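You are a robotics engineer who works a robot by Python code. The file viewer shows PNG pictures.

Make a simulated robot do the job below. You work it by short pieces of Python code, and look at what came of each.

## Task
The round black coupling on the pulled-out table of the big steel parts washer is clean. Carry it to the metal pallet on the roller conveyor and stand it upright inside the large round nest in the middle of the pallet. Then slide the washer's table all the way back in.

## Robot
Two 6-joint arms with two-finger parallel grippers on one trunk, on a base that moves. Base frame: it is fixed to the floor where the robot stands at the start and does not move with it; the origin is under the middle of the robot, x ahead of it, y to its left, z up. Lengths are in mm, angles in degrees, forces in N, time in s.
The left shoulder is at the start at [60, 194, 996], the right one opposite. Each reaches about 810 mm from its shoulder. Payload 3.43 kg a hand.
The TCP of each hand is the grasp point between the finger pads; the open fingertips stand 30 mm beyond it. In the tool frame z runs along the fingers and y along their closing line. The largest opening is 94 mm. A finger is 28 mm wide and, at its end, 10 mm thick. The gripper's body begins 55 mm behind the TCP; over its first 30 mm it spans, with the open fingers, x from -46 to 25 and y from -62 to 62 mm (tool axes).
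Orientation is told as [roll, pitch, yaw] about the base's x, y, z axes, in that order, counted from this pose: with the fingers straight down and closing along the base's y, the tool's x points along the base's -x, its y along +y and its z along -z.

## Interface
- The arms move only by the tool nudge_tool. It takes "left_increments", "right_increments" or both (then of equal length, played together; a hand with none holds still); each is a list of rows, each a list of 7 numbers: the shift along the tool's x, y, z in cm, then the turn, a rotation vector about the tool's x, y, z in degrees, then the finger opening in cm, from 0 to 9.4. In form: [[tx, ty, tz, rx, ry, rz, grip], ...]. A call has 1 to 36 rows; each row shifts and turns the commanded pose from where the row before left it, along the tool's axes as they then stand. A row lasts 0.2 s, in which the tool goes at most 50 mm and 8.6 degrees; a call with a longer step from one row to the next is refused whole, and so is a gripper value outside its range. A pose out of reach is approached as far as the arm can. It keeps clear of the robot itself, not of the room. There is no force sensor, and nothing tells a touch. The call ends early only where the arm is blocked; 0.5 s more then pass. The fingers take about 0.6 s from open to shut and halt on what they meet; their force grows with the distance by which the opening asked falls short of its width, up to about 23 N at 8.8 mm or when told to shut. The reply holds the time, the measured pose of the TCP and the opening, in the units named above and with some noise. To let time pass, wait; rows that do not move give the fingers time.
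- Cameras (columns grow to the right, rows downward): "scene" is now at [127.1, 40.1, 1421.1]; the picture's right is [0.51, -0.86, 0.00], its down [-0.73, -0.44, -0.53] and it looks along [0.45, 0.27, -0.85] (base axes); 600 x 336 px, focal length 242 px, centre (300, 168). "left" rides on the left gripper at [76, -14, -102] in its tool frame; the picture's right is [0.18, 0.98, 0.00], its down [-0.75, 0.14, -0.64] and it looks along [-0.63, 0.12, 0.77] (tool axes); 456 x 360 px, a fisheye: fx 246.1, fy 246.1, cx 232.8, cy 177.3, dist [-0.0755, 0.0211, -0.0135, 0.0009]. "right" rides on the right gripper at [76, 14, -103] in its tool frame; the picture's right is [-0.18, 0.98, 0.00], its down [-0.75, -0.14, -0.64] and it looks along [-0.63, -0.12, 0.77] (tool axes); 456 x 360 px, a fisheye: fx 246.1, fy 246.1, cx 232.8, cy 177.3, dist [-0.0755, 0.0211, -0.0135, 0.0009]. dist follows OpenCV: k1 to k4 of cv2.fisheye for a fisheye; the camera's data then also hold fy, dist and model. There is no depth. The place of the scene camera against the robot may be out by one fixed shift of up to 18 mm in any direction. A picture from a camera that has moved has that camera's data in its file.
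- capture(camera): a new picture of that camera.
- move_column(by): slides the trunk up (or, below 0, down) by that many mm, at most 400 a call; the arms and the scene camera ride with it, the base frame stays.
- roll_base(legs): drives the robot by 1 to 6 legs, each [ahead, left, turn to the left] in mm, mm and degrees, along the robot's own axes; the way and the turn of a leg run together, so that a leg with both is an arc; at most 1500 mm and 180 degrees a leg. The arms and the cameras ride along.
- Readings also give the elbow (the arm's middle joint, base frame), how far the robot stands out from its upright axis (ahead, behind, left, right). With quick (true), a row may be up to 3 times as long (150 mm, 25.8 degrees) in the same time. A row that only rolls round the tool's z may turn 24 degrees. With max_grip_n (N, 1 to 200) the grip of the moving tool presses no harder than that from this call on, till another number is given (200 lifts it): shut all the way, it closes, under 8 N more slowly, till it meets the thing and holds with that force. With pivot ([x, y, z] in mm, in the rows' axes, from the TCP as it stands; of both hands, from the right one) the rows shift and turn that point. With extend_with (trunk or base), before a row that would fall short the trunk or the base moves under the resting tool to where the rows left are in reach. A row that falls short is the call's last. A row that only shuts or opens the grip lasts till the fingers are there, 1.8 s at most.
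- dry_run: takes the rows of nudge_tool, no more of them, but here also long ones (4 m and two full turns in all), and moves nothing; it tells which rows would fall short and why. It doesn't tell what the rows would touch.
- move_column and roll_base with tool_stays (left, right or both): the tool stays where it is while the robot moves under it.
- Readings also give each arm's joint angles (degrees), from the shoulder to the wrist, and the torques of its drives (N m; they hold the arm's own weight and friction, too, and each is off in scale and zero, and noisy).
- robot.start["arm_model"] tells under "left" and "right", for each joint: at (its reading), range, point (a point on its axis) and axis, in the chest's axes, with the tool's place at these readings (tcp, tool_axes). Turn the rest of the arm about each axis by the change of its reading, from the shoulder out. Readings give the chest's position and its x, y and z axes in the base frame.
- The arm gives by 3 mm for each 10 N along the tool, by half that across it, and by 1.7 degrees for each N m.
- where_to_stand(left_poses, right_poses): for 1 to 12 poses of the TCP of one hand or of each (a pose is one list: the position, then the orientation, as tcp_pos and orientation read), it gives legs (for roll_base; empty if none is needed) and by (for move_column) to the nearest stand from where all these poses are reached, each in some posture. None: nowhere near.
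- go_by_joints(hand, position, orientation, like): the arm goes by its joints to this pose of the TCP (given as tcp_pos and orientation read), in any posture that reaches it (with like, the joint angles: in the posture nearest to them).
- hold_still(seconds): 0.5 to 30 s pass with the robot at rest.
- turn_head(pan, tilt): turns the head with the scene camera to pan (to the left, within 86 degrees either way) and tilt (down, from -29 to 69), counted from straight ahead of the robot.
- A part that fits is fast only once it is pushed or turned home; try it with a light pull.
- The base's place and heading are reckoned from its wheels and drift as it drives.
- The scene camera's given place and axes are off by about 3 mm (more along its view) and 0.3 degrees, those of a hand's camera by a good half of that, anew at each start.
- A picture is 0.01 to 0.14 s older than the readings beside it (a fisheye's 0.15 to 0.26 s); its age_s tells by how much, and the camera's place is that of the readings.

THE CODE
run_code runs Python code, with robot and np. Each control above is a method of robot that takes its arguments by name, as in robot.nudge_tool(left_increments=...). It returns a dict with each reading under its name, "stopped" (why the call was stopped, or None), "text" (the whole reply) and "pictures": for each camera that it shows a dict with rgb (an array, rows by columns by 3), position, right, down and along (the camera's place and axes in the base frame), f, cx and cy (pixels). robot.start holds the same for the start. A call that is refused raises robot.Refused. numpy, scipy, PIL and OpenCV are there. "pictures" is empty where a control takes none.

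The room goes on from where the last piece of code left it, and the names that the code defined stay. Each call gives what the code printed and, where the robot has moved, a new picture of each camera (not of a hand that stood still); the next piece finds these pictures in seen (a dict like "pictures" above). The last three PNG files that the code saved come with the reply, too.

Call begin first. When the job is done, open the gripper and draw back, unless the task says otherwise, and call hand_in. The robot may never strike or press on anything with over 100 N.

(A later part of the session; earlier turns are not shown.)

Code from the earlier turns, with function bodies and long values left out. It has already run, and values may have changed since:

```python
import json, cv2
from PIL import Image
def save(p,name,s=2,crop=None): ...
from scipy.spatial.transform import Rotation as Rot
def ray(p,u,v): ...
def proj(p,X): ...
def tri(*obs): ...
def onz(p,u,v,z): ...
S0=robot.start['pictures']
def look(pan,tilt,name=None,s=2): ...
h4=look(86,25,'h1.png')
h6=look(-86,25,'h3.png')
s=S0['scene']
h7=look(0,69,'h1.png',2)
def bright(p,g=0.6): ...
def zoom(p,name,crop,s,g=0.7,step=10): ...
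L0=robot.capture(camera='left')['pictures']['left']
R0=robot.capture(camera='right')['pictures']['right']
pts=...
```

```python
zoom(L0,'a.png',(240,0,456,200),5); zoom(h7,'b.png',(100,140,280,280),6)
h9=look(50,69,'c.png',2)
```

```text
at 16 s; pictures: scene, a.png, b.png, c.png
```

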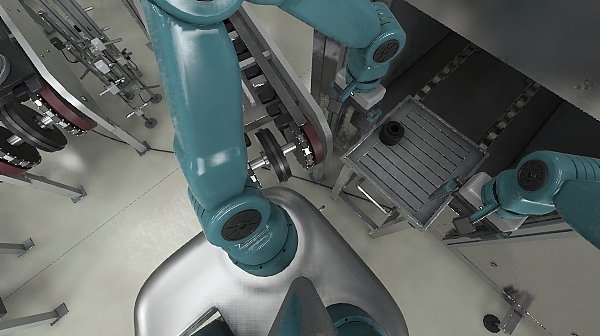

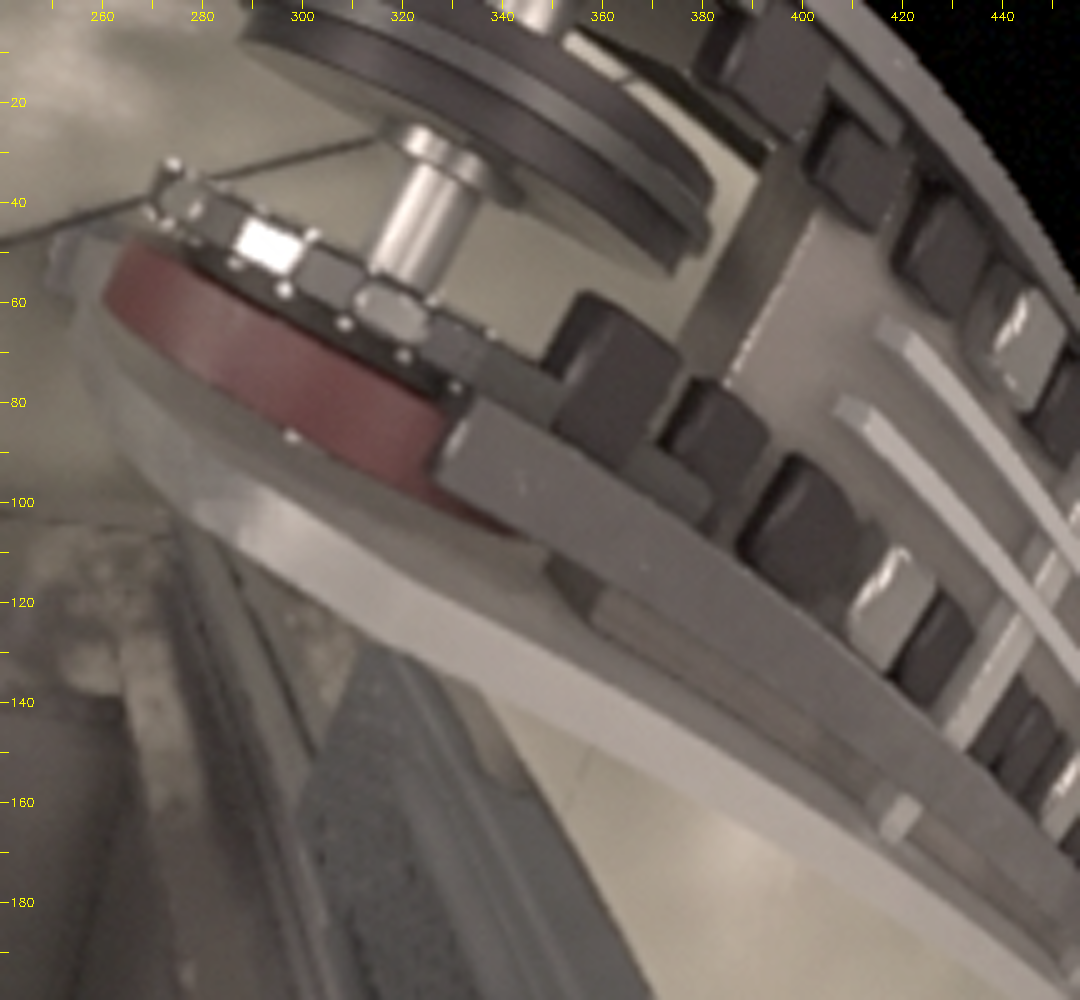

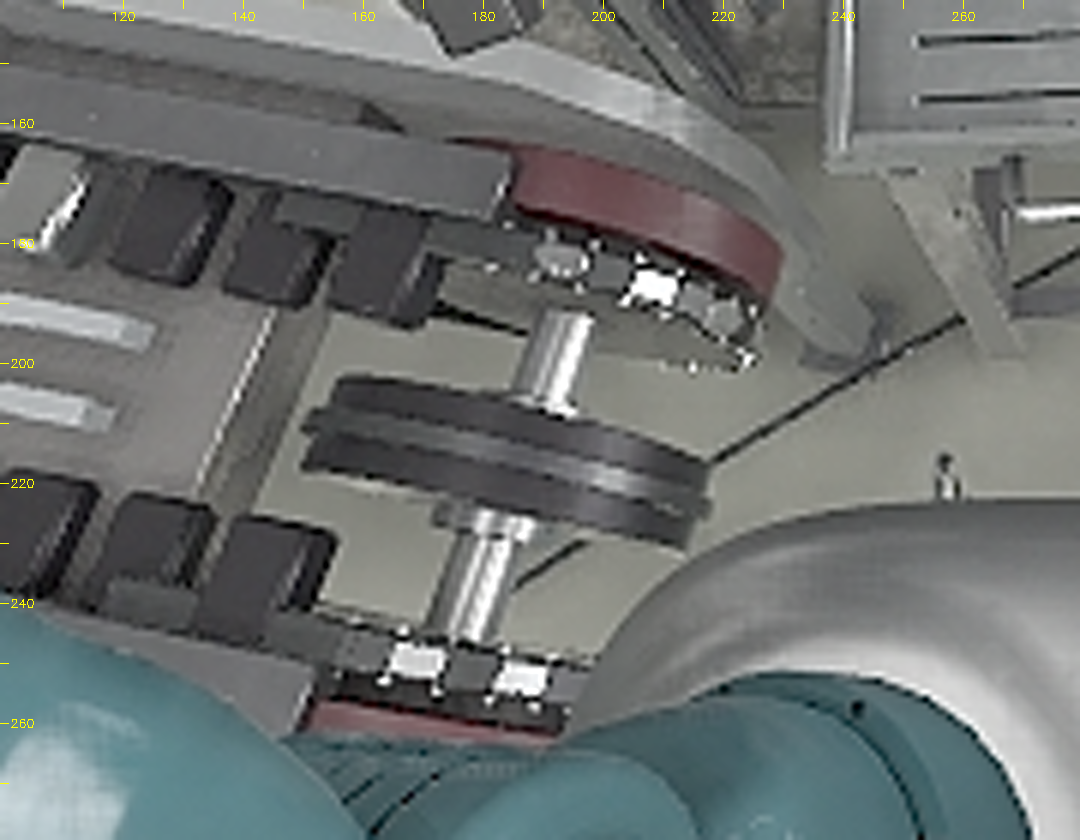

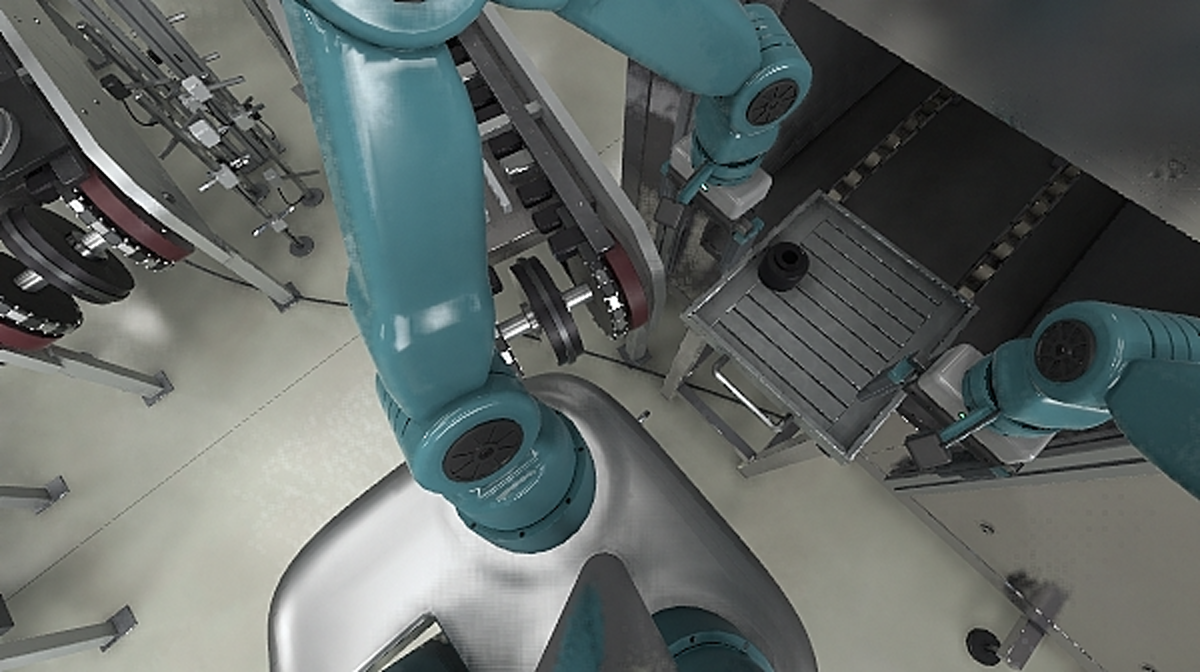

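```python
print(tri((L0,327,94),(h7,184.5,165)),tri((L0,293,49),(h7,208.5,187)),tri((L0,418,65),(h7,117,209)))
print(onz(h7,228,192,680), onz(h7,151,258,760), onz(h7,218,225,680))
ha=look(0,40)
r=robot.move_column(by=120); print(r['text'])
hb=robot.capture(camera='scene')['pictures']['scene']
zoom(ha,'a.png',(120,90,440,260),3,step=10);zoom(hb,'b.png',(120,120,440,300),3,step=10)
```

```text
(array([391.6, 341.4, 743.3]), [1.2, 1.2]) (array([362.7, 315.6, 611.7]), [1.7, 1.7]) (array([284. , 599.3, 614. ]), [5.1, 5.1])
[326.7 224.2 680. ] [132.8 374.2 760. ] [225.8 242.7 680. ]
t: 19.7
left_tcp_pos: [396.2, 221.3, 1036.6]
left_orientation: [0.0, 0.1, 0.0]
left_gripper_width: 93.8
left_joint angles: [-3.0, 14.4, 0.0, 120.3, -26.7, 49.7, 21.2]
left_joint torques: [-3.7, -8.64, -0.29, -4.08, 0.07, 0.04, -0.1]
left_elbow: [171.7, 293.6, 1401.6]
right_tcp_pos: [407.5, -94.1, 1023.7]
right_orientation: [-0.2, 0.0, 0.0]
right_gripper_width: 94.0
right_joint angles: [-20.9, 26.1, 0.0, 115.7, -25.3, 48.5, 39.5]
right_joint torques: [-5.18, -7.31, -0.33, -4.26, -0.01, 0.18, -0.04]
right_elbow: [219.5, -228.8, 1390.8]
trunk travel left (down, up): [-545.0, 45.0]
robot x, y, heading: [3.5, 0.7, 0.4]
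stands out: [463.0, 304.0, 356.0, 355.0]
chest position: [0.9, 0.1, 1114.9]
chest axes: [[1.0, 0.0, -0.0002], [0.0, 1.0, 0.0], [0.0002, 0.0, 1.0]]
head pan, tilt: [0.0, 39.9]
at 20 s; pictures: scene, right, left, a.png, b.png
```

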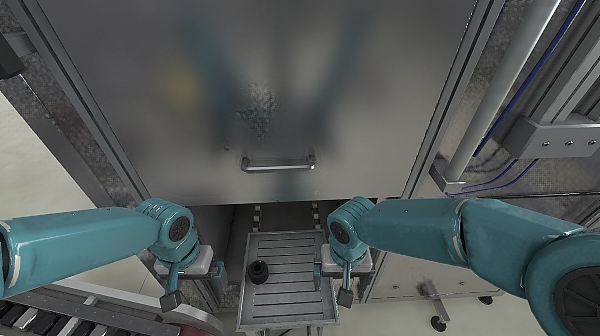

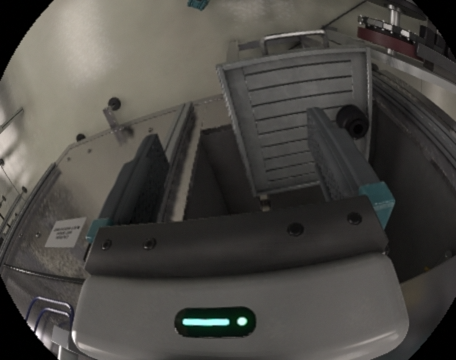

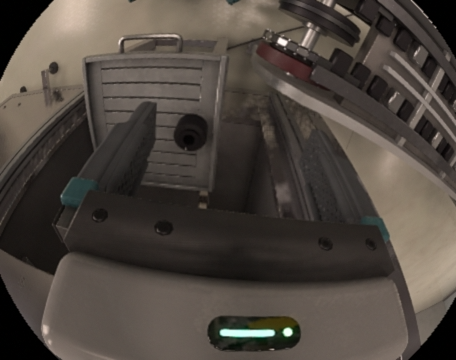

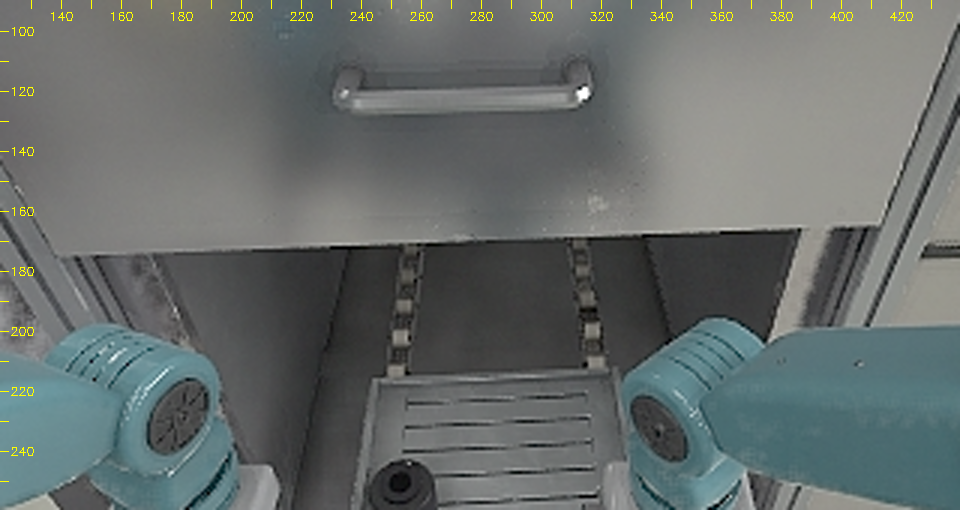

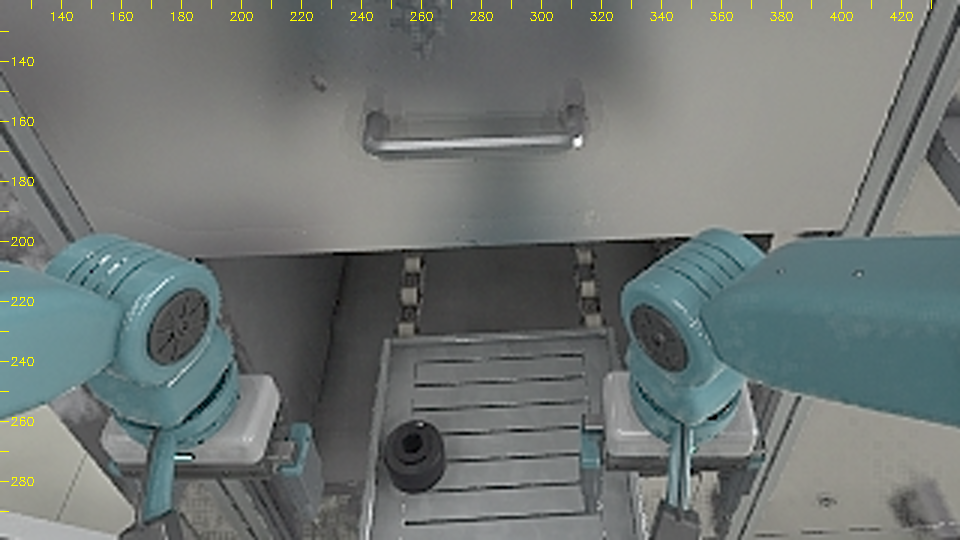

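```python
print('doorhandle L',tri((ha,234,122),(hb,243.5,168)),'R',tri((ha,314,121),(hb,312,167)))
print('doorhandle base L',tri((ha,236,114),(hb,245,159)))
print('door corner R',tri((ha,412,165),(hb,400,196.5)))
print('mark',tri((ha,319,158),(hb,316.5,192)))
print('tray back L',tri((ha,244,216),(hb,248,233)),'R',tri((ha,324,212.5),(hb,323,229)))
print('hole',tri((ha,252.7,250.3),(hb,257,267.3)))
L1=seen['left'];R1=seen['right']
zoom(L1,'a.png',(70,20,250,220),5); zoom(R1,'b.png',(200,20,410,220),5)
r=robot.move_column(by=-120); print(r['text'])
```

```text
doorhandle L (array([ 587.6,  131. , 1210.5]), [0.6, 0.6]) R (array([ 591.2,  -28. , 1210.7]), [0.1, 0.1])
doorhandle base L (array([ 621.2,  133.6, 1210.7]), [0.8, 0.8])
door corner R (array([ 652. , -294.7, 1047.2]), [0.1, 0.1])
mark (array([ 634.2,  -46.6, 1084.2]), [0.4, 0.4])
tray back L (array([805.8, 234. , 646.7]), [0.2, 0.2]) R (array([ 850. , -107.1,  615.7]), [1.5, 1.5])
hole (array([625.9, 165.6, 681.7]), [0.9, 0.9])
t: 21.7
left_tcp_pos: [396.3, 220.9, 917.3]
left_orientation: [0.0, 0.1, 0.0]
left_gripper_width: 93.8
left_joint angles: [-3.0, 14.5, 0.0, 120.5, -26.8, 49.4, 21.4]
left_joint torques: [-2.8, -7.86, -0.21, -4.12, -0.07, -0.16, -0.04]
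left_elbow: [172.4, 292.0, 1279.8]
right_tcp_pos: [408.2, -93.8, 905.0]
right_orientation: [-0.1, 0.0, 0.0]
right_gripper_width: 94.0
right_joint angles: [-20.9, 26.2, 0.0, 115.9, -25.4, 48.2, 39.6]
right_joint torques: [-4.43, -6.88, -0.26, -3.77, -0.09, -0.05, 0.1]
right_elbow: [220.7, -229.9, 1272.5]
trunk travel left (down, up): [-425.0, 165.0]
robot x, y, heading: [3.5, 0.7, 0.4]
stands out: [463.0, 304.0, 356.0, 355.0]
chest position: [-1.5, 0.2, 997.7]
chest axes: [[1.0, 0.0, 0.0001], [0.0, 1.0, 0.0], [-0.0001, 0.0, 1.0]]
head pan, tilt: [0.0, 39.9]
at 22 s; pictures: scene, right, left, a.png, b.png
```

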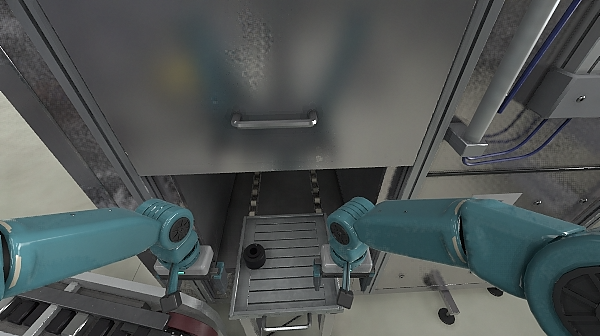

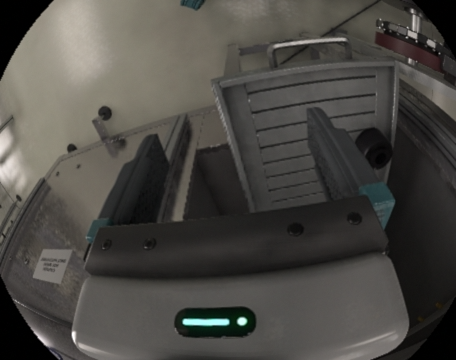

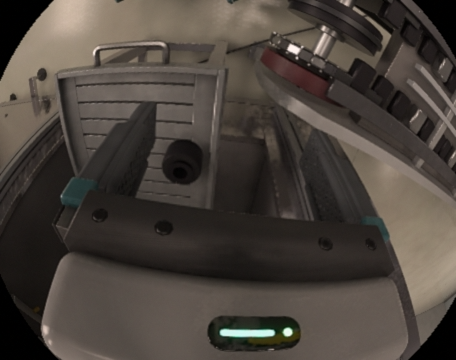

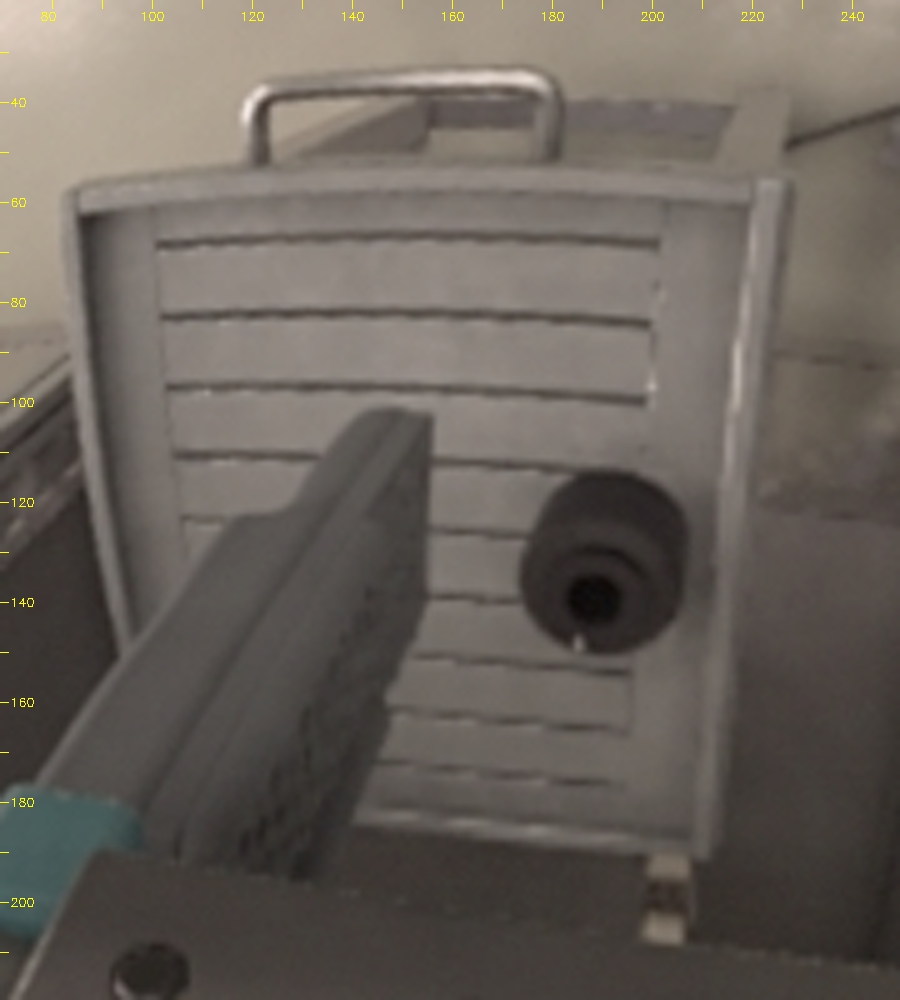

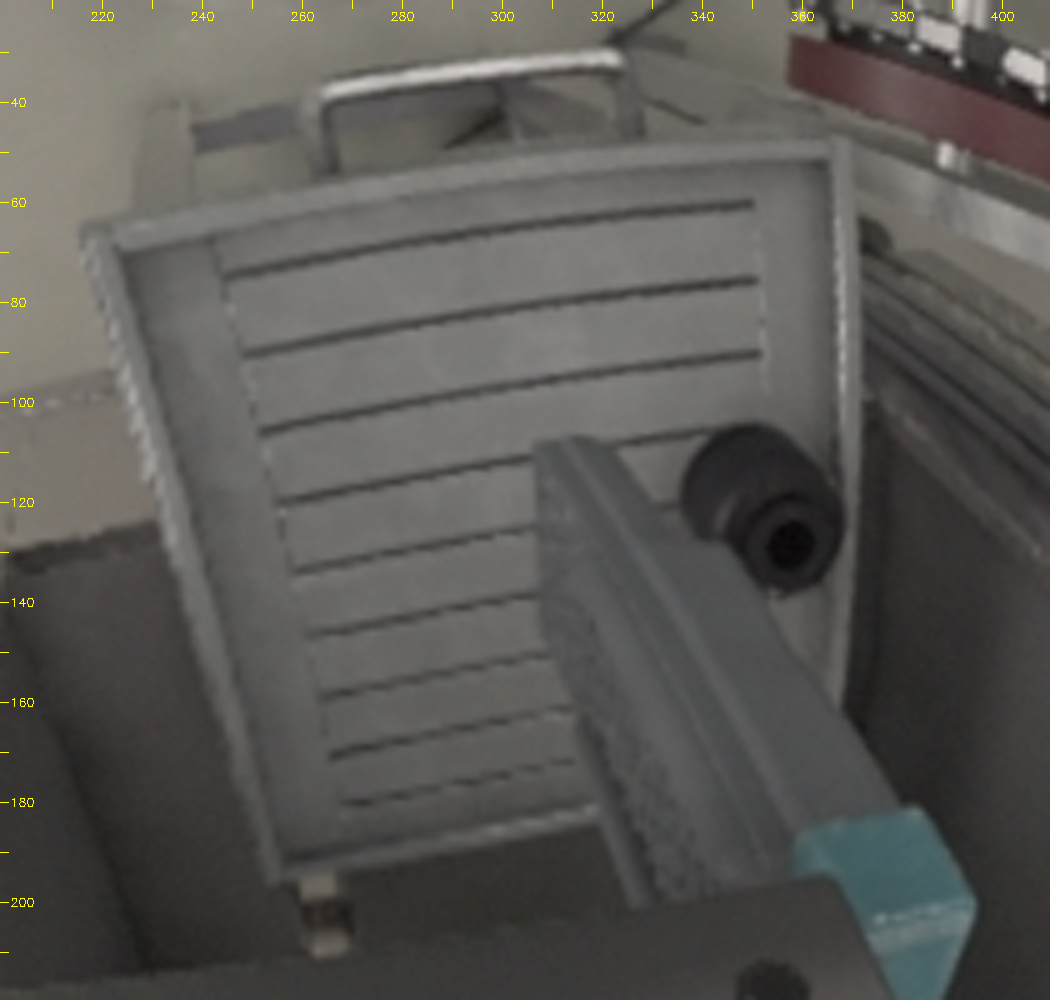

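```python
RB=np.diag([-1.,1,-1])
def Rm(o): return Rot.from_euler('xyz',o,degrees=True).as_matrix()@RB
def Om(R): return Rot.from_matrix(R@RB.T).as_euler('xyz',degrees=True)
st=r
GR={'left':9.4,'right':9.4}
def upd(r):
    global st
    if 'left_tcp_pos' in r: st=r
    return r
def pose(h): return np.array(st[h+'_tcp_pos'],float),Rm(st[h+'_orientation'])
def mkrows(h,wps,step=25,astep=6,grip=None):
    p,R=pose(h); rows=[]; g=GR[h] if grip is None else grip
    for q,o in wps:
        q=np.array(q,float); Q=R if o is None else Rm(o)
        rv=Rot.from_matrix(R.T@Q).as_rotvec()
        n=int(max(1,np.ceil(np.linalg.norm(q-p)/step),np.ceil(np.degrees(np.linalg.norm(rv))/astep)))
        d=(q-p)/n
        for i in range(n):
            rows.append(list(R.T@d/10)+list(np.degrees(rv/n))+[g])
            R=R@Rot.from_rotvec(rv/n).as_matrix()
        p=q
    return [[float(x) for x in r] for r in rows]
def brief(h=None):
    for k in ([h] if h else ['left','right']):
        print(k,st[k+'_tcp_pos'],st[k+'_orientation'],'w',st[k+'_gripper_width'],'q',st[k+'_joint angles'],'tq',st[k+'_joint torques'],'el',st[k+'_elbow'])
    print('t',st['t'],'base',st['robot x, y, heading'],'chest',st['chest position'],'out',st['stands out'],'stopped',st['stopped'])
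def go(h,wps,step=25,astep=6,grip=None,dry=False,**kw):
    rows=mkrows(h,wps,step,astep,grip)
    if dry:
        r=robot.dry_run(**{h+'_increments':rows[:36]}); print(r['text']); return r
    if grip is not None: GR[h]=grip
    for i in range(0,len(rows),36):
        r=upd(robot.nudge_tool(**{h+'_increments':rows[i:i+36]},**kw))
        if r['stopped']: print('STOPPED',r['stopped']); break
    brief(h); return r
def cap(c):
    return robot.capture(camera=c)['pictures'][c]
def wait(s=0.5): return upd(robot.hold_still(seconds=s))
go('left',[([480,165,800],[0,0,0]),([613,161,750],[0,0,0]),([613,161,650],[0,0,0])],dry=True)
r=go('left',[([480,165,800],[0,0,0])]); print(r['text'])
wait(); L2=cap('left'); zoom(L2,'a.png',(120,60,340,240),5)
```

```text
every row is in reach
left [484.2, 165.1, 798.1] [0.0, 0.2, 0.0] w 93.8 q [-4.1, 42.5, 0.0, 104.0, -32.4, 39.8, 30.3] tq [-5.0, -13.11, -0.24, -2.88, -0.1, -0.13, -0.01] el [300.1, 249.4, 1203.8]
t 23.6 base [3.5, 0.7, 0.4] chest [-1.1, 0.1, 997.7] out [540.0, 304.0, 356.0, 355.0] stopped None
t: 23.6
left_tcp_pos: [484.2, 165.1, 798.1]
left_orientation: [0.0, 0.2, 0.0]
left_gripper_width: 93.8
left_joint angles: [-4.1, 42.5, 0.0, 104.0, -32.4, 39.8, 30.3]
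left_joint torques: [-5.0, -13.11, -0.24, -2.88, -0.1, -0.13, -0.01]
left_elbow: [300.1, 249.4, 1203.8]
right_tcp_pos: [407.8, -93.1, 903.1]
right_orientation: [-0.1, 0.0, 0.0]
right_gripper_width: 94.0
right_joint angles: [-20.9, 26.2, 0.0, 115.9, -25.4, 48.1, 39.7]
right_joint torques: [-4.8, -7.0, -0.13, -4.51, -0.04, 0.06, -0.01]
right_elbow: [220.7, -229.9, 1272.5]
left joints allow a turn about the tool's z of: [200.0, -140.0]
trunk travel left (down, up): [-425.0, 165.0]
robot x, y, heading: [3.5, 0.7, 0.4]
stands out: [540.0, 304.0, 356.0, 355.0]
chest position: [-1.1, 0.1, 997.7]
chest axes: [[1.0, 0.0001, -0.0004], [-0.0001, 1.0, 0.0001], [0.0004, -0.0001, 1.0]]
head pan, tilt: [0.0, 39.9]
at 24 s; pictures: scene, left, a.png
```

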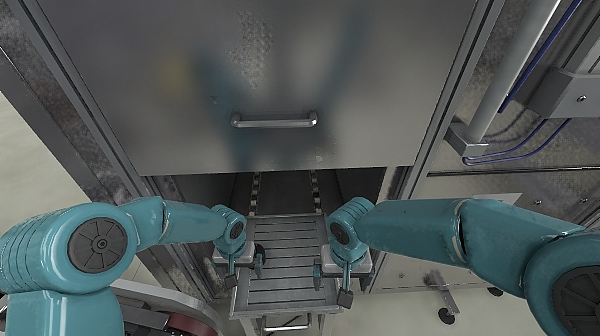

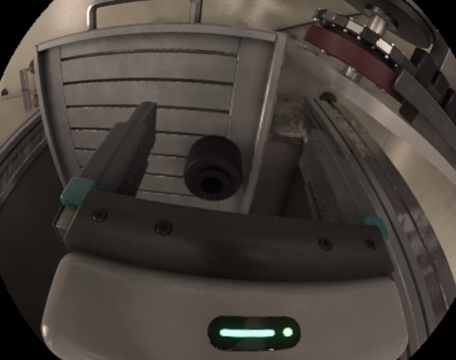

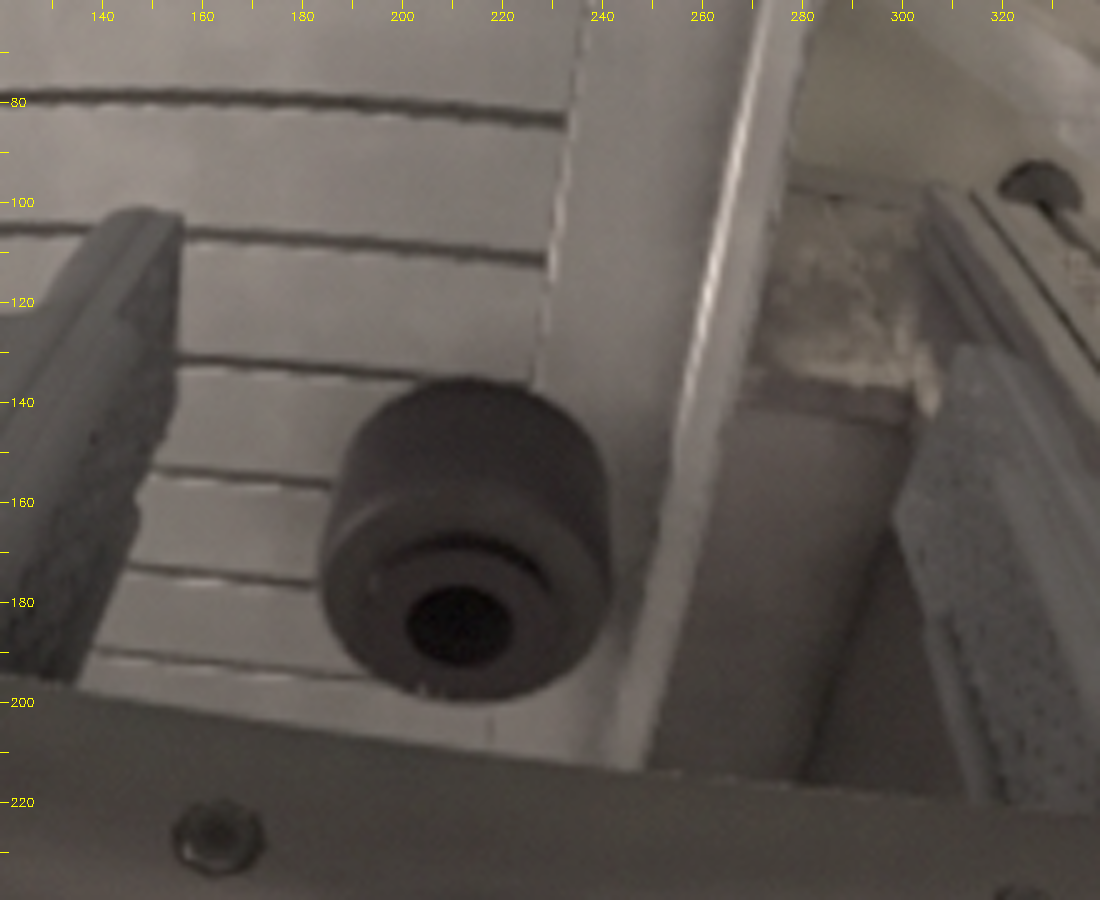

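```python
print(tri((L0,179.3,172.3),(L1,188.3,139.3),(L2,211.5,184.5)))
r=go('left',[([606,161,760],[0,0,0])])
wait(); brief('left'); L3=cap('left'); zoom(L3,'a.png',(120,20,340,220),5)
```

```text
(array([613.2, 160.8, 671.5]), [1.3, 1.0, 0.9])
left [603.5, 161.4, 763.8] [0.0, 0.1, 0.0] w 93.8 q [-2.1, 63.9, 0.0, 64.5, -24.7, 55.1, 17.1] tq [-6.55, -15.71, -0.24, -4.21, 0.05, 0.04, -0.11] el [361.1, 222.3, 1105.3]
t 25.9 base [3.5, 0.7, 0.4] chest [-1.1, 0.2, 997.6] out [653.0, 304.0, 356.0, 355.0] stopped None
left [603.8, 161.2, 763.9] [0.0, 0.1, 0.0] w 93.8 q [-2.1, 63.9, 0.0, 64.4, -24.7, 55.1, 17.0] tq [-6.35, -16.37, -0.27, -4.06, -0.02, -0.04, -0.05] el [361.1, 222.3, 1105.3]
t 26.4 base [3.5, 0.7, 0.4] chest [-1.1, 0.2, 997.6] out [653.0, 304.0, 356.0, 355.0] stopped None
at 26 s; pictures: scene, left, a.png
```

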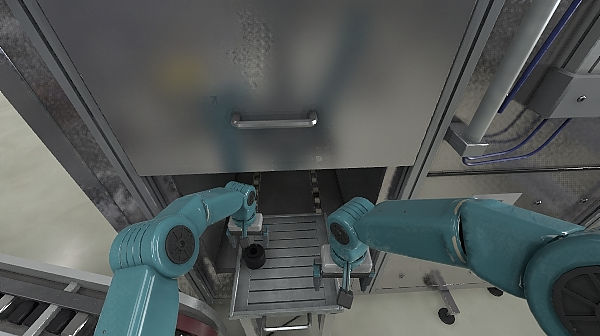

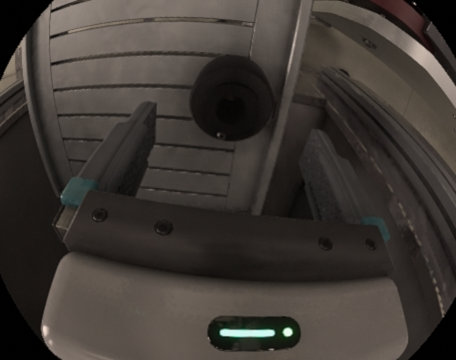

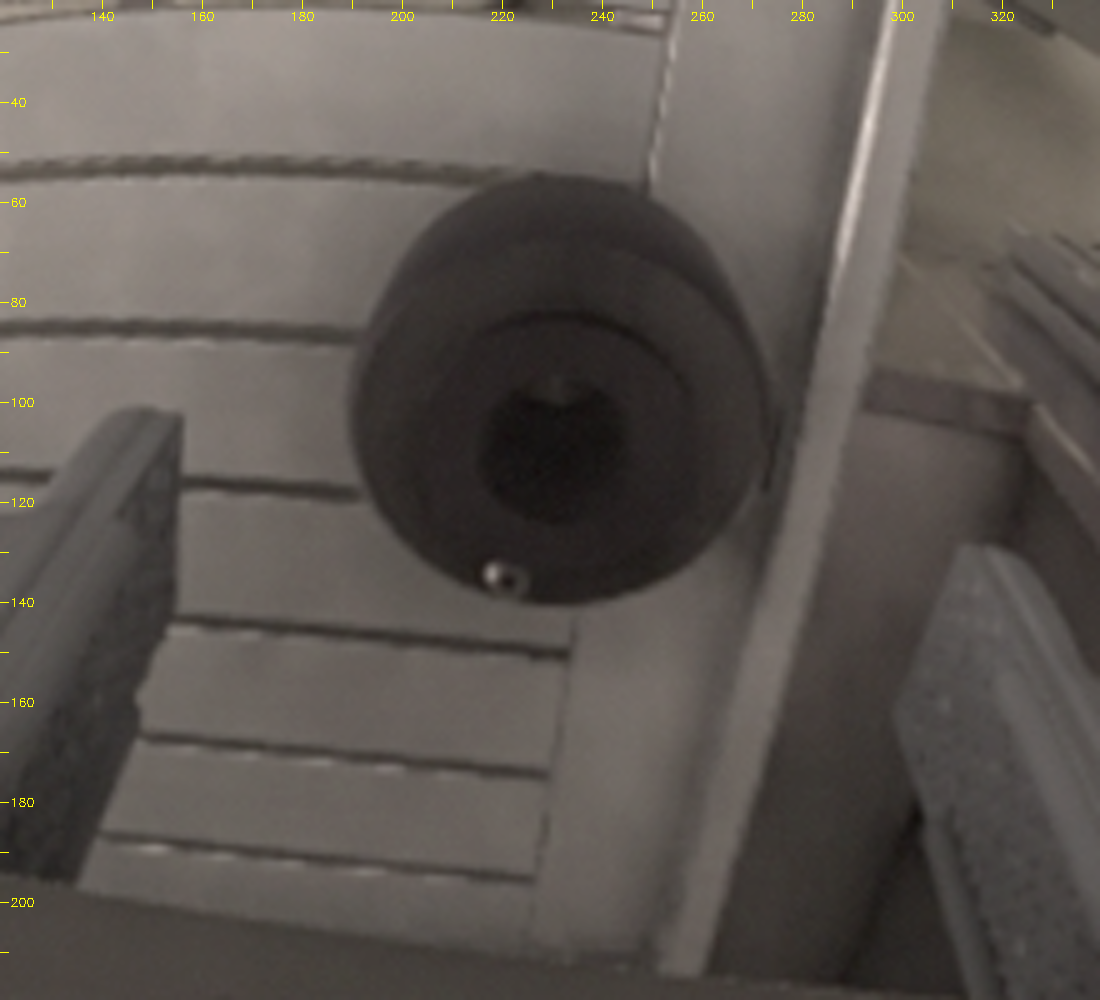

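```python
print(tri((L0,179.3,172.3),(L1,188.3,139.3),(L2,211.5,184.5),(L3,230.5,109.3)))
print('slot2L',tri((L0,191.5,103.5),(L1,199.5,84.3),(L2,232.5,84),), 'slot3L',tri((L0,191,123),(L1,198.5,99.5),(L2,228.5,112),(L3,252.5,24.5)))
from scipy.optimize import least_squares
def circ(c,r,z,n=180):
    a=np.linspace(0,2*np.pi,n); return np.c_[c[0]+r*np.cos(a),c[1]+r*np.sin(a),np.full(n,z)]
def pm(p,X): return np.array([proj(p,x) for x in X])
def dpoly(P,q):
    a=P[:-1];b=P[1:];d=b-a;t=np.clip(((q-a)*d).sum(1)/(d*d).sum(1),0,1)
    return np.min(np.linalg.norm(a+t[:,None]*d-q,axis=1))
top=[(L3,[(189.3,101),(193,119),(204,132),(232,140.5),(252,135),(267,122),(274,102)]),(L2,[(183.3,174),(188,189),(200,197.5),(214,200),(230,196),(240,185),(242,174)]),(L0,[(162,166),(166,177),(182,184.5),(195,180),(201,168)])]
bot=[(L3,[(232,54),(212,59),(252,60)]),(L2,[(214,135),(198,139.5),(230,140)]),(L0,[(184,139),(173,143),(195,143.5)])]
def res(x):
    o=[]
    for p,Q in top:
        P=pm(p,circ(x[:2],x[2],x[3],90)); o+=[dpoly(P,np.array(q)) for q in Q]
    for p,Q in bot:
        P=pm(p,circ(x[:2],x[2],x[4],90)); o+=[dpoly(P,np.array(q)) for q in Q]
    return o
f=least_squares(res,[613,161,36,662,617]); print(f.x,np.round(f.fun,1))
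def over(p,curves,name,crop,s,g=0.7):
    zoom(p,name,crop,s,g); im=np.array(Image.open(name))
    for C in curves:
        P=((pm(p,C)-np.array(crop[:2])+0.5)*s).astype(np.int32)
        if len(P)==1: cv2.circle(im,tuple(int(a) for a in P[0]),4,(255,0,0),1)
        else: cv2.polylines(im,[P],False,(0,255,0),1)
    Image.fromarray(im).save(name)
x=f.x
over(L3,[circ(x[:2],x[2],x[3]),circ(x[:2],x[2],x[4])],'a.png',(160,30,310,160),6)
```

```text
(array([612.9, 161.1, 672. ]), [1.4, 1.2, 0.6, 0.8])
slot2L (array([497.6, 165.7, 617.3]), [1.9, 1.6, 1.2]) slot3L (array([537.3, 168.6, 615.2]), [0.8, 1.2, 0.5, 0.9])
[612.  162.   38.3 662.3 616.9] [0.6 0.1 0.7 0.6 0.  0.1 0.5 0.  0.3 0.4 0.2 0.2 0.9 0.1 0.8 0.5 0.3 1.2 0.5 0.3 0.4 0.2 0.1 0.  0.4 0.6 0.7 0.3]
at 26 s; pictures: a.png
```

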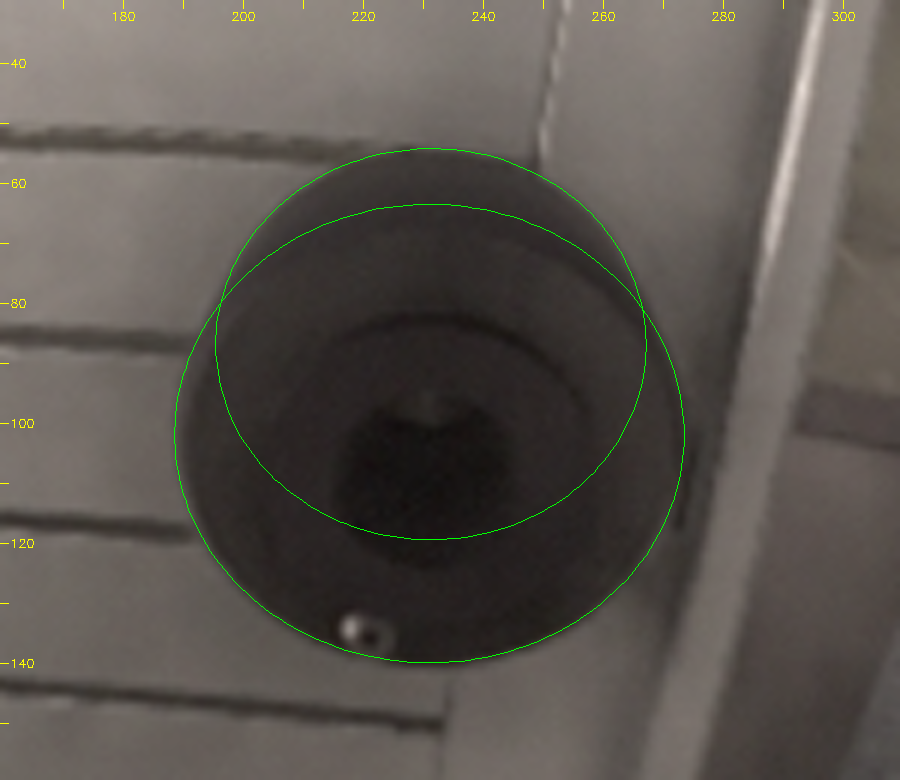

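```python
go('left',[([612,162,740],[0,0,80]),([612,162,660],[0,0,80])],dry=True)
r=go('left',[([612,162,735],[0,0,80])])
wait(); brief('left'); L4=cap('left'); over(L4,[circ(x[:2],x[2],x[3]),circ(x[:2],x[2],x[4])],'a.png',(120,20,340,220),5)
```

```text
every row is in reach
left [611.1, 162.4, 732.1] [0.0, -0.1, 80.1] w 93.8 q [-1.0, 69.3, 0.0, 59.2, -25.0, 54.7, 96.2] tq [-6.24, -16.42, -0.23, -4.28, -0.05, -0.16, -0.02] el [369.3, 218.4, 1076.5]
t 29.6 base [3.5, 0.7, 0.4] chest [-1.4, 0.3, 997.6] out [676.0, 304.0, 356.0, 355.0] stopped None
left [611.2, 162.4, 732.1] [0.0, -0.1, 80.0] w 93.8 q [-1.0, 69.3, 0.0, 59.2, -25.0, 54.6, 96.1] tq [-6.5, -16.68, -0.24, -4.07, -0.01, -0.08, -0.1] el [369.3, 218.4, 1076.5]
t 30.1 base [3.5, 0.7, 0.4] chest [-1.4, 0.2, 997.6] out [676.0, 304.0, 356.0, 355.0] stopped None
at 30 s; pictures: scene, left, a.png
```

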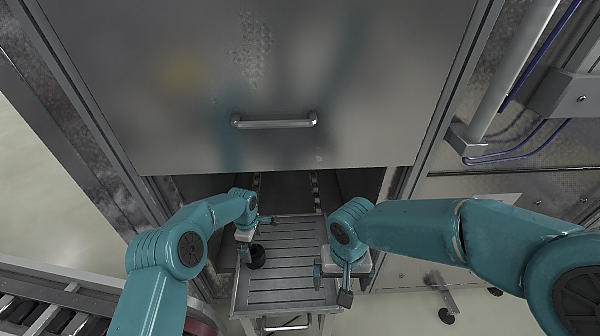

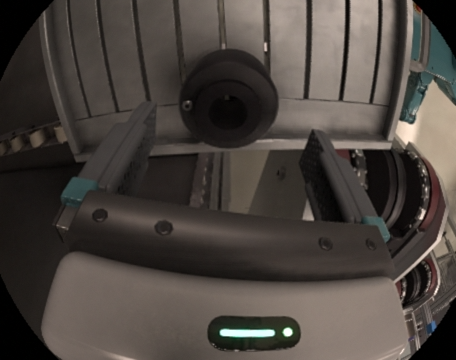

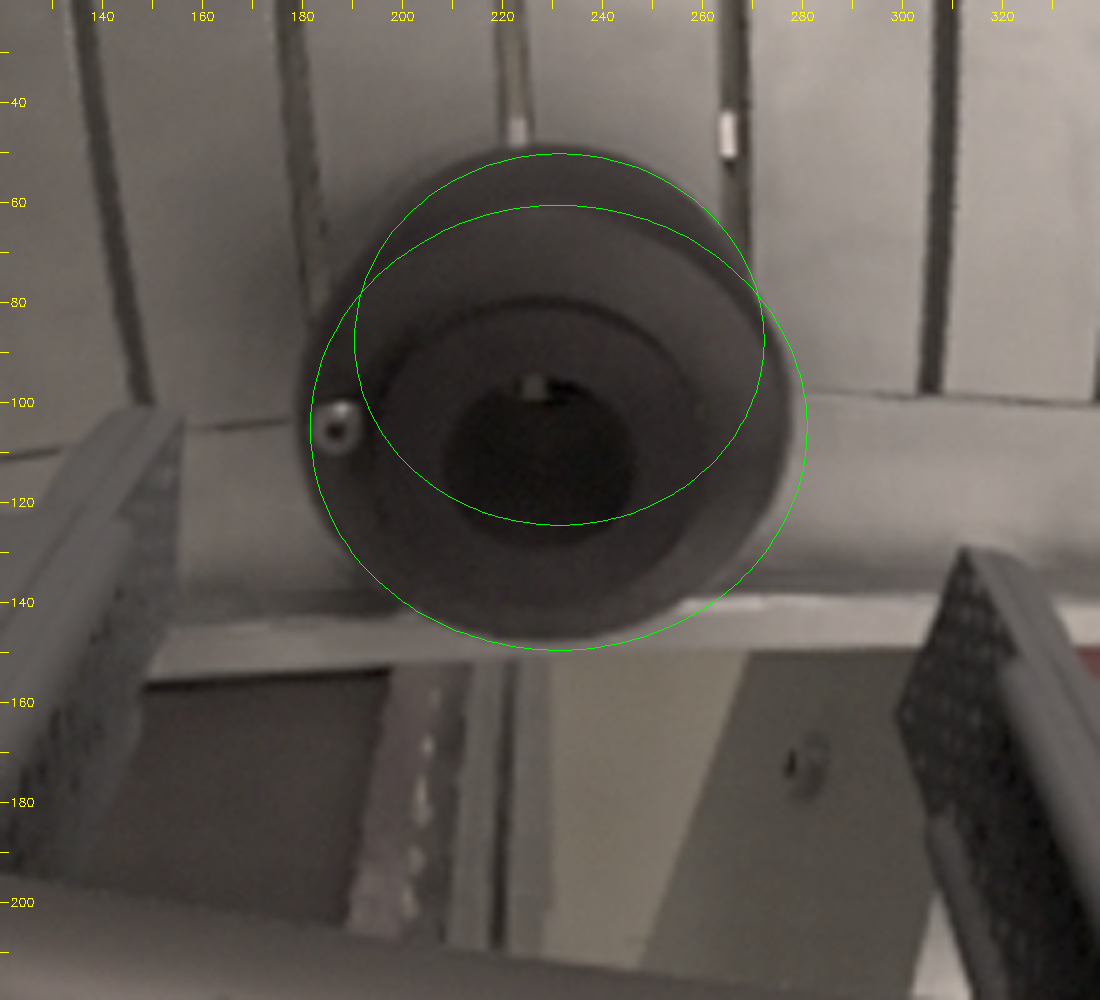

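```python
print(onz(L4,227.3,112,672))
r=go('left',[([614,161.5,700],[0,0,80])],step=12)
wait()
r=go('left',[([614,161.5,660],[0,0,80])],step=8)
wait(); brief('left'); L5=cap('left'); over(L5,[circ([614,161.5],x[2],x[3]),circ([614,161.5],x[2],x[4])],'a.png',(100,40,370,260),4)
```

```text
[614.8 160.9 672. ]
left [615.9, 161.6, 700.6] [0.1, -0.1, 79.8] w 93.8 q [0.1, 74.5, 0.0, 54.8, -25.3, 53.6, 95.5] tq [-6.55, -17.2, -0.3, -3.74, -0.05, -0.17, -0.02] el [376.6, 212.0, 1043.4]
t 31.2 base [3.5, 0.7, 0.4] chest [-1.2, 0.2, 997.7] out [680.0, 304.0, 356.0, 355.0] stopped None
left [612.8, 161.3, 659.5] [0.1, -0.1, 79.8] w 93.8 q [1.4, 79.5, 0.0, 52.3, -26.3, 51.0, 95.8] tq [-6.28, -16.35, -0.31, -3.89, -0.02, -0.12, -0.07] el [379.2, 211.7, 1014.2]
t 33.2 base [3.5, 0.7, 0.4] chest [-1.4, 0.2, 997.6] out [676.0, 304.0, 356.0, 355.0] stopped None
left [612.7, 161.3, 659.5] [0.1, -0.1, 79.8] w 93.8 q [1.4, 79.4, 0.0, 52.3, -26.3, 50.9, 95.8] tq [-6.51, -17.22, -0.25, -3.81, -0.01, -0.08, -0.06] el [378.2, 211.0, 1017.6]
t 33.7 base [3.5, 0.7, 0.4] chest [-1.5, 0.2, 997.6] out [676.0, 304.0, 356.0, 355.0] stopped None
at 34 s; pictures: scene, left, a.png
```

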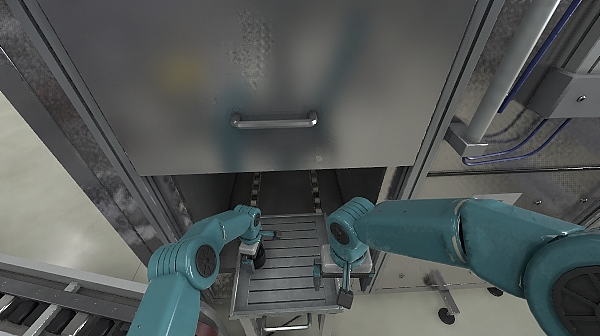

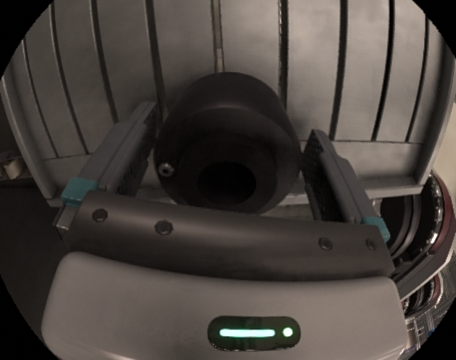

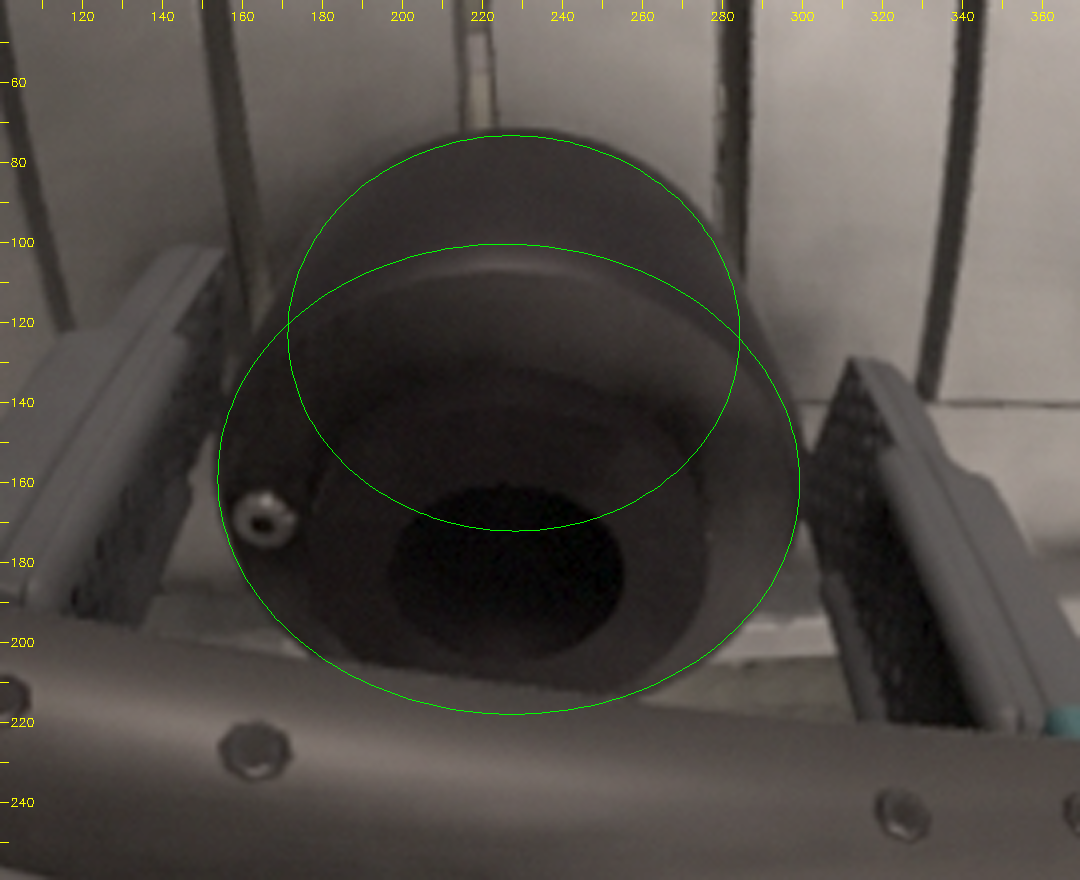

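```python
def grip(h,w,n=1,**kw):
    GR[h]=w
    r=upd(robot.nudge_tool(**{h+'_increments':[[0,0,0,0,0,0,w]]*n},**kw)); brief(h); return r
grip('left',8.2,2); grip('left',0,2); wait(); brief('left')
L6=cap('left'); pg,Rg=pose('left')
r=go('left',[(pg+[0,0,35],None)],step=8); wait(1); brief('left')
L7=cap('left')
zoom(L6,'a.png',(100,40,370,260),3);zoom(L7,'b.png',(100,40,370,260),3)
```

```text
left [613.3, 161.3, 659.7] [-0.6, -0.2, 79.9] w 82.6 q [1.4, 79.0, 0.0, 53.2, -26.7, 49.9, 96.2] tq [-6.36, -15.83, -0.26, -3.31, 0.07, 0.5, -0.05] el [379.9, 211.5, 1021.1]
t 34.5 base [3.5, 0.7, 0.4] chest [-1.2, 0.2, 997.6] out [671.0, 304.0, 356.0, 355.0] stopped None
left [612.5, 161.1, 659.7] [-0.3, -0.3, 80.3] w 79.7 q [1.4, 79.1, 0.0, 53.2, -26.7, 50.1, 96.5] tq [-6.43, -16.53, -0.3, -4.47, 0.1, 0.14, -0.14] el [380.3, 208.3, 1022.7]
t 35.5 base [3.5, 0.7, 0.4] chest [-1.4, 0.2, 997.7] out [669.0, 304.0, 356.0, 355.0] stopped None
left [612.4, 161.1, 659.6] [-0.3, -0.3, 80.3] w 79.7 q [1.4, 79.1, 0.0, 53.2, -26.7, 50.1, 96.6] tq [-6.34, -17.14, -0.26, -4.11, -0.19, -0.98, 0.03] el [375.5, 209.9, 1017.2]
t 36.0 base [3.5, 0.7, 0.4] chest [-1.5, 0.2, 997.6] out [669.0, 304.0, 356.0, 355.0] stopped None
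left [612.4, 160.1, 692.7] [-0.1, 0.4, 80.3] w 79.6 q [0.4, 73.9, 0.0, 57.2, -25.4, 51.6, 96.4] tq [-9.49, -24.22, -0.32, -7.73, -0.05, 0.02, -0.1] el [377.3, 214.8, 1050.7]
t 37.5 base [3.5, 0.7, 0.4] chest [0.2, 0.6, 997.7] out [669.0, 304.0, 356.0, 355.0] stopped None
left [611.1, 160.5, 692.6] [-0.1, 0.4, 80.3] w 79.6 q [0.4, 73.8, 0.0, 57.4, -25.5, 51.4, 96.4] tq [-9.54, -24.28, -0.15, -7.56, -0.08, -0.06, -0.07] el [375.7, 215.2, 1047.5]
t 38.5 base [3.5, 0.7, 0.4] chest [-0.3, 0.5, 997.7] out [668.0, 304.0, 356.0, 355.0] stopped None
at 39 s; pictures: scene, left, a.png, b.png
```

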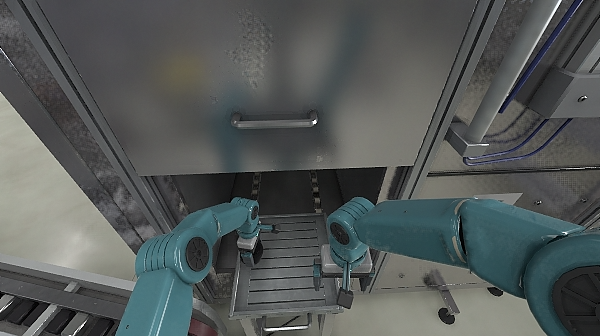

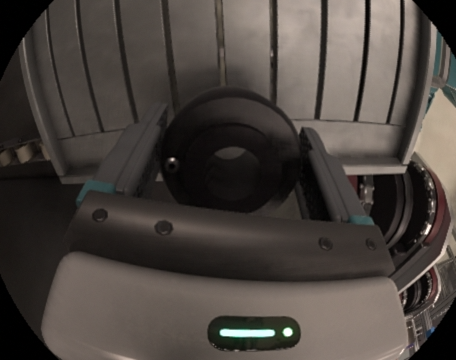

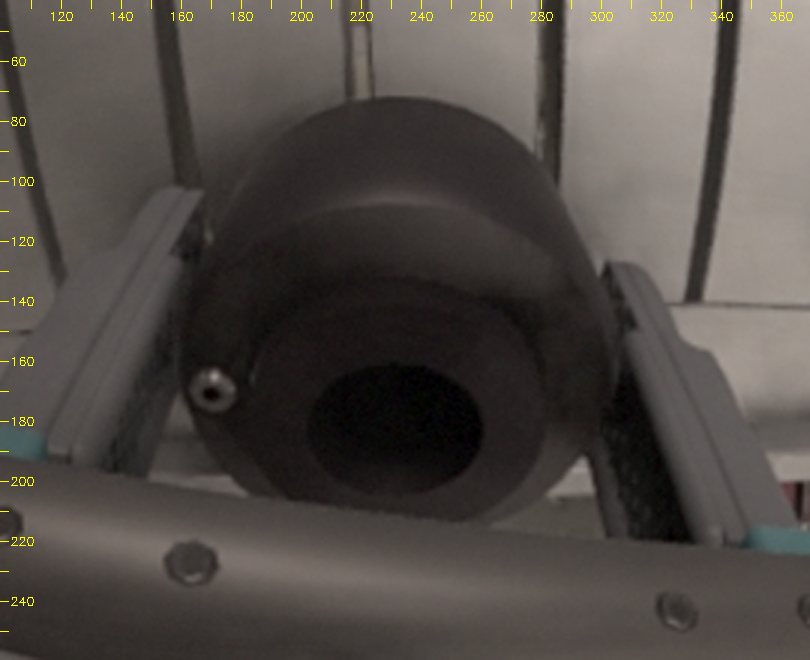

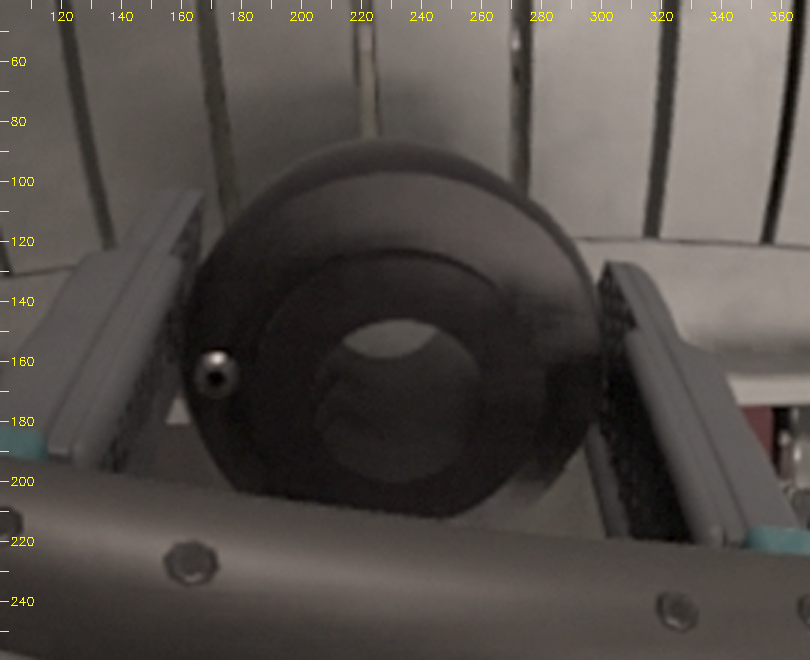

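```python
L8=cap('left')
zoom(L8,'a.png',(140,60,330,230),6,g=0.5); zoom(L6,'b.png',(140,60,330,230),6,g=0.5)
R8=cap('right'); zoom(R8,'c.png',(300,60,456,220),6,g=0.6)
```

```text
at 39 s; pictures: a.png, b.png, c.png
```

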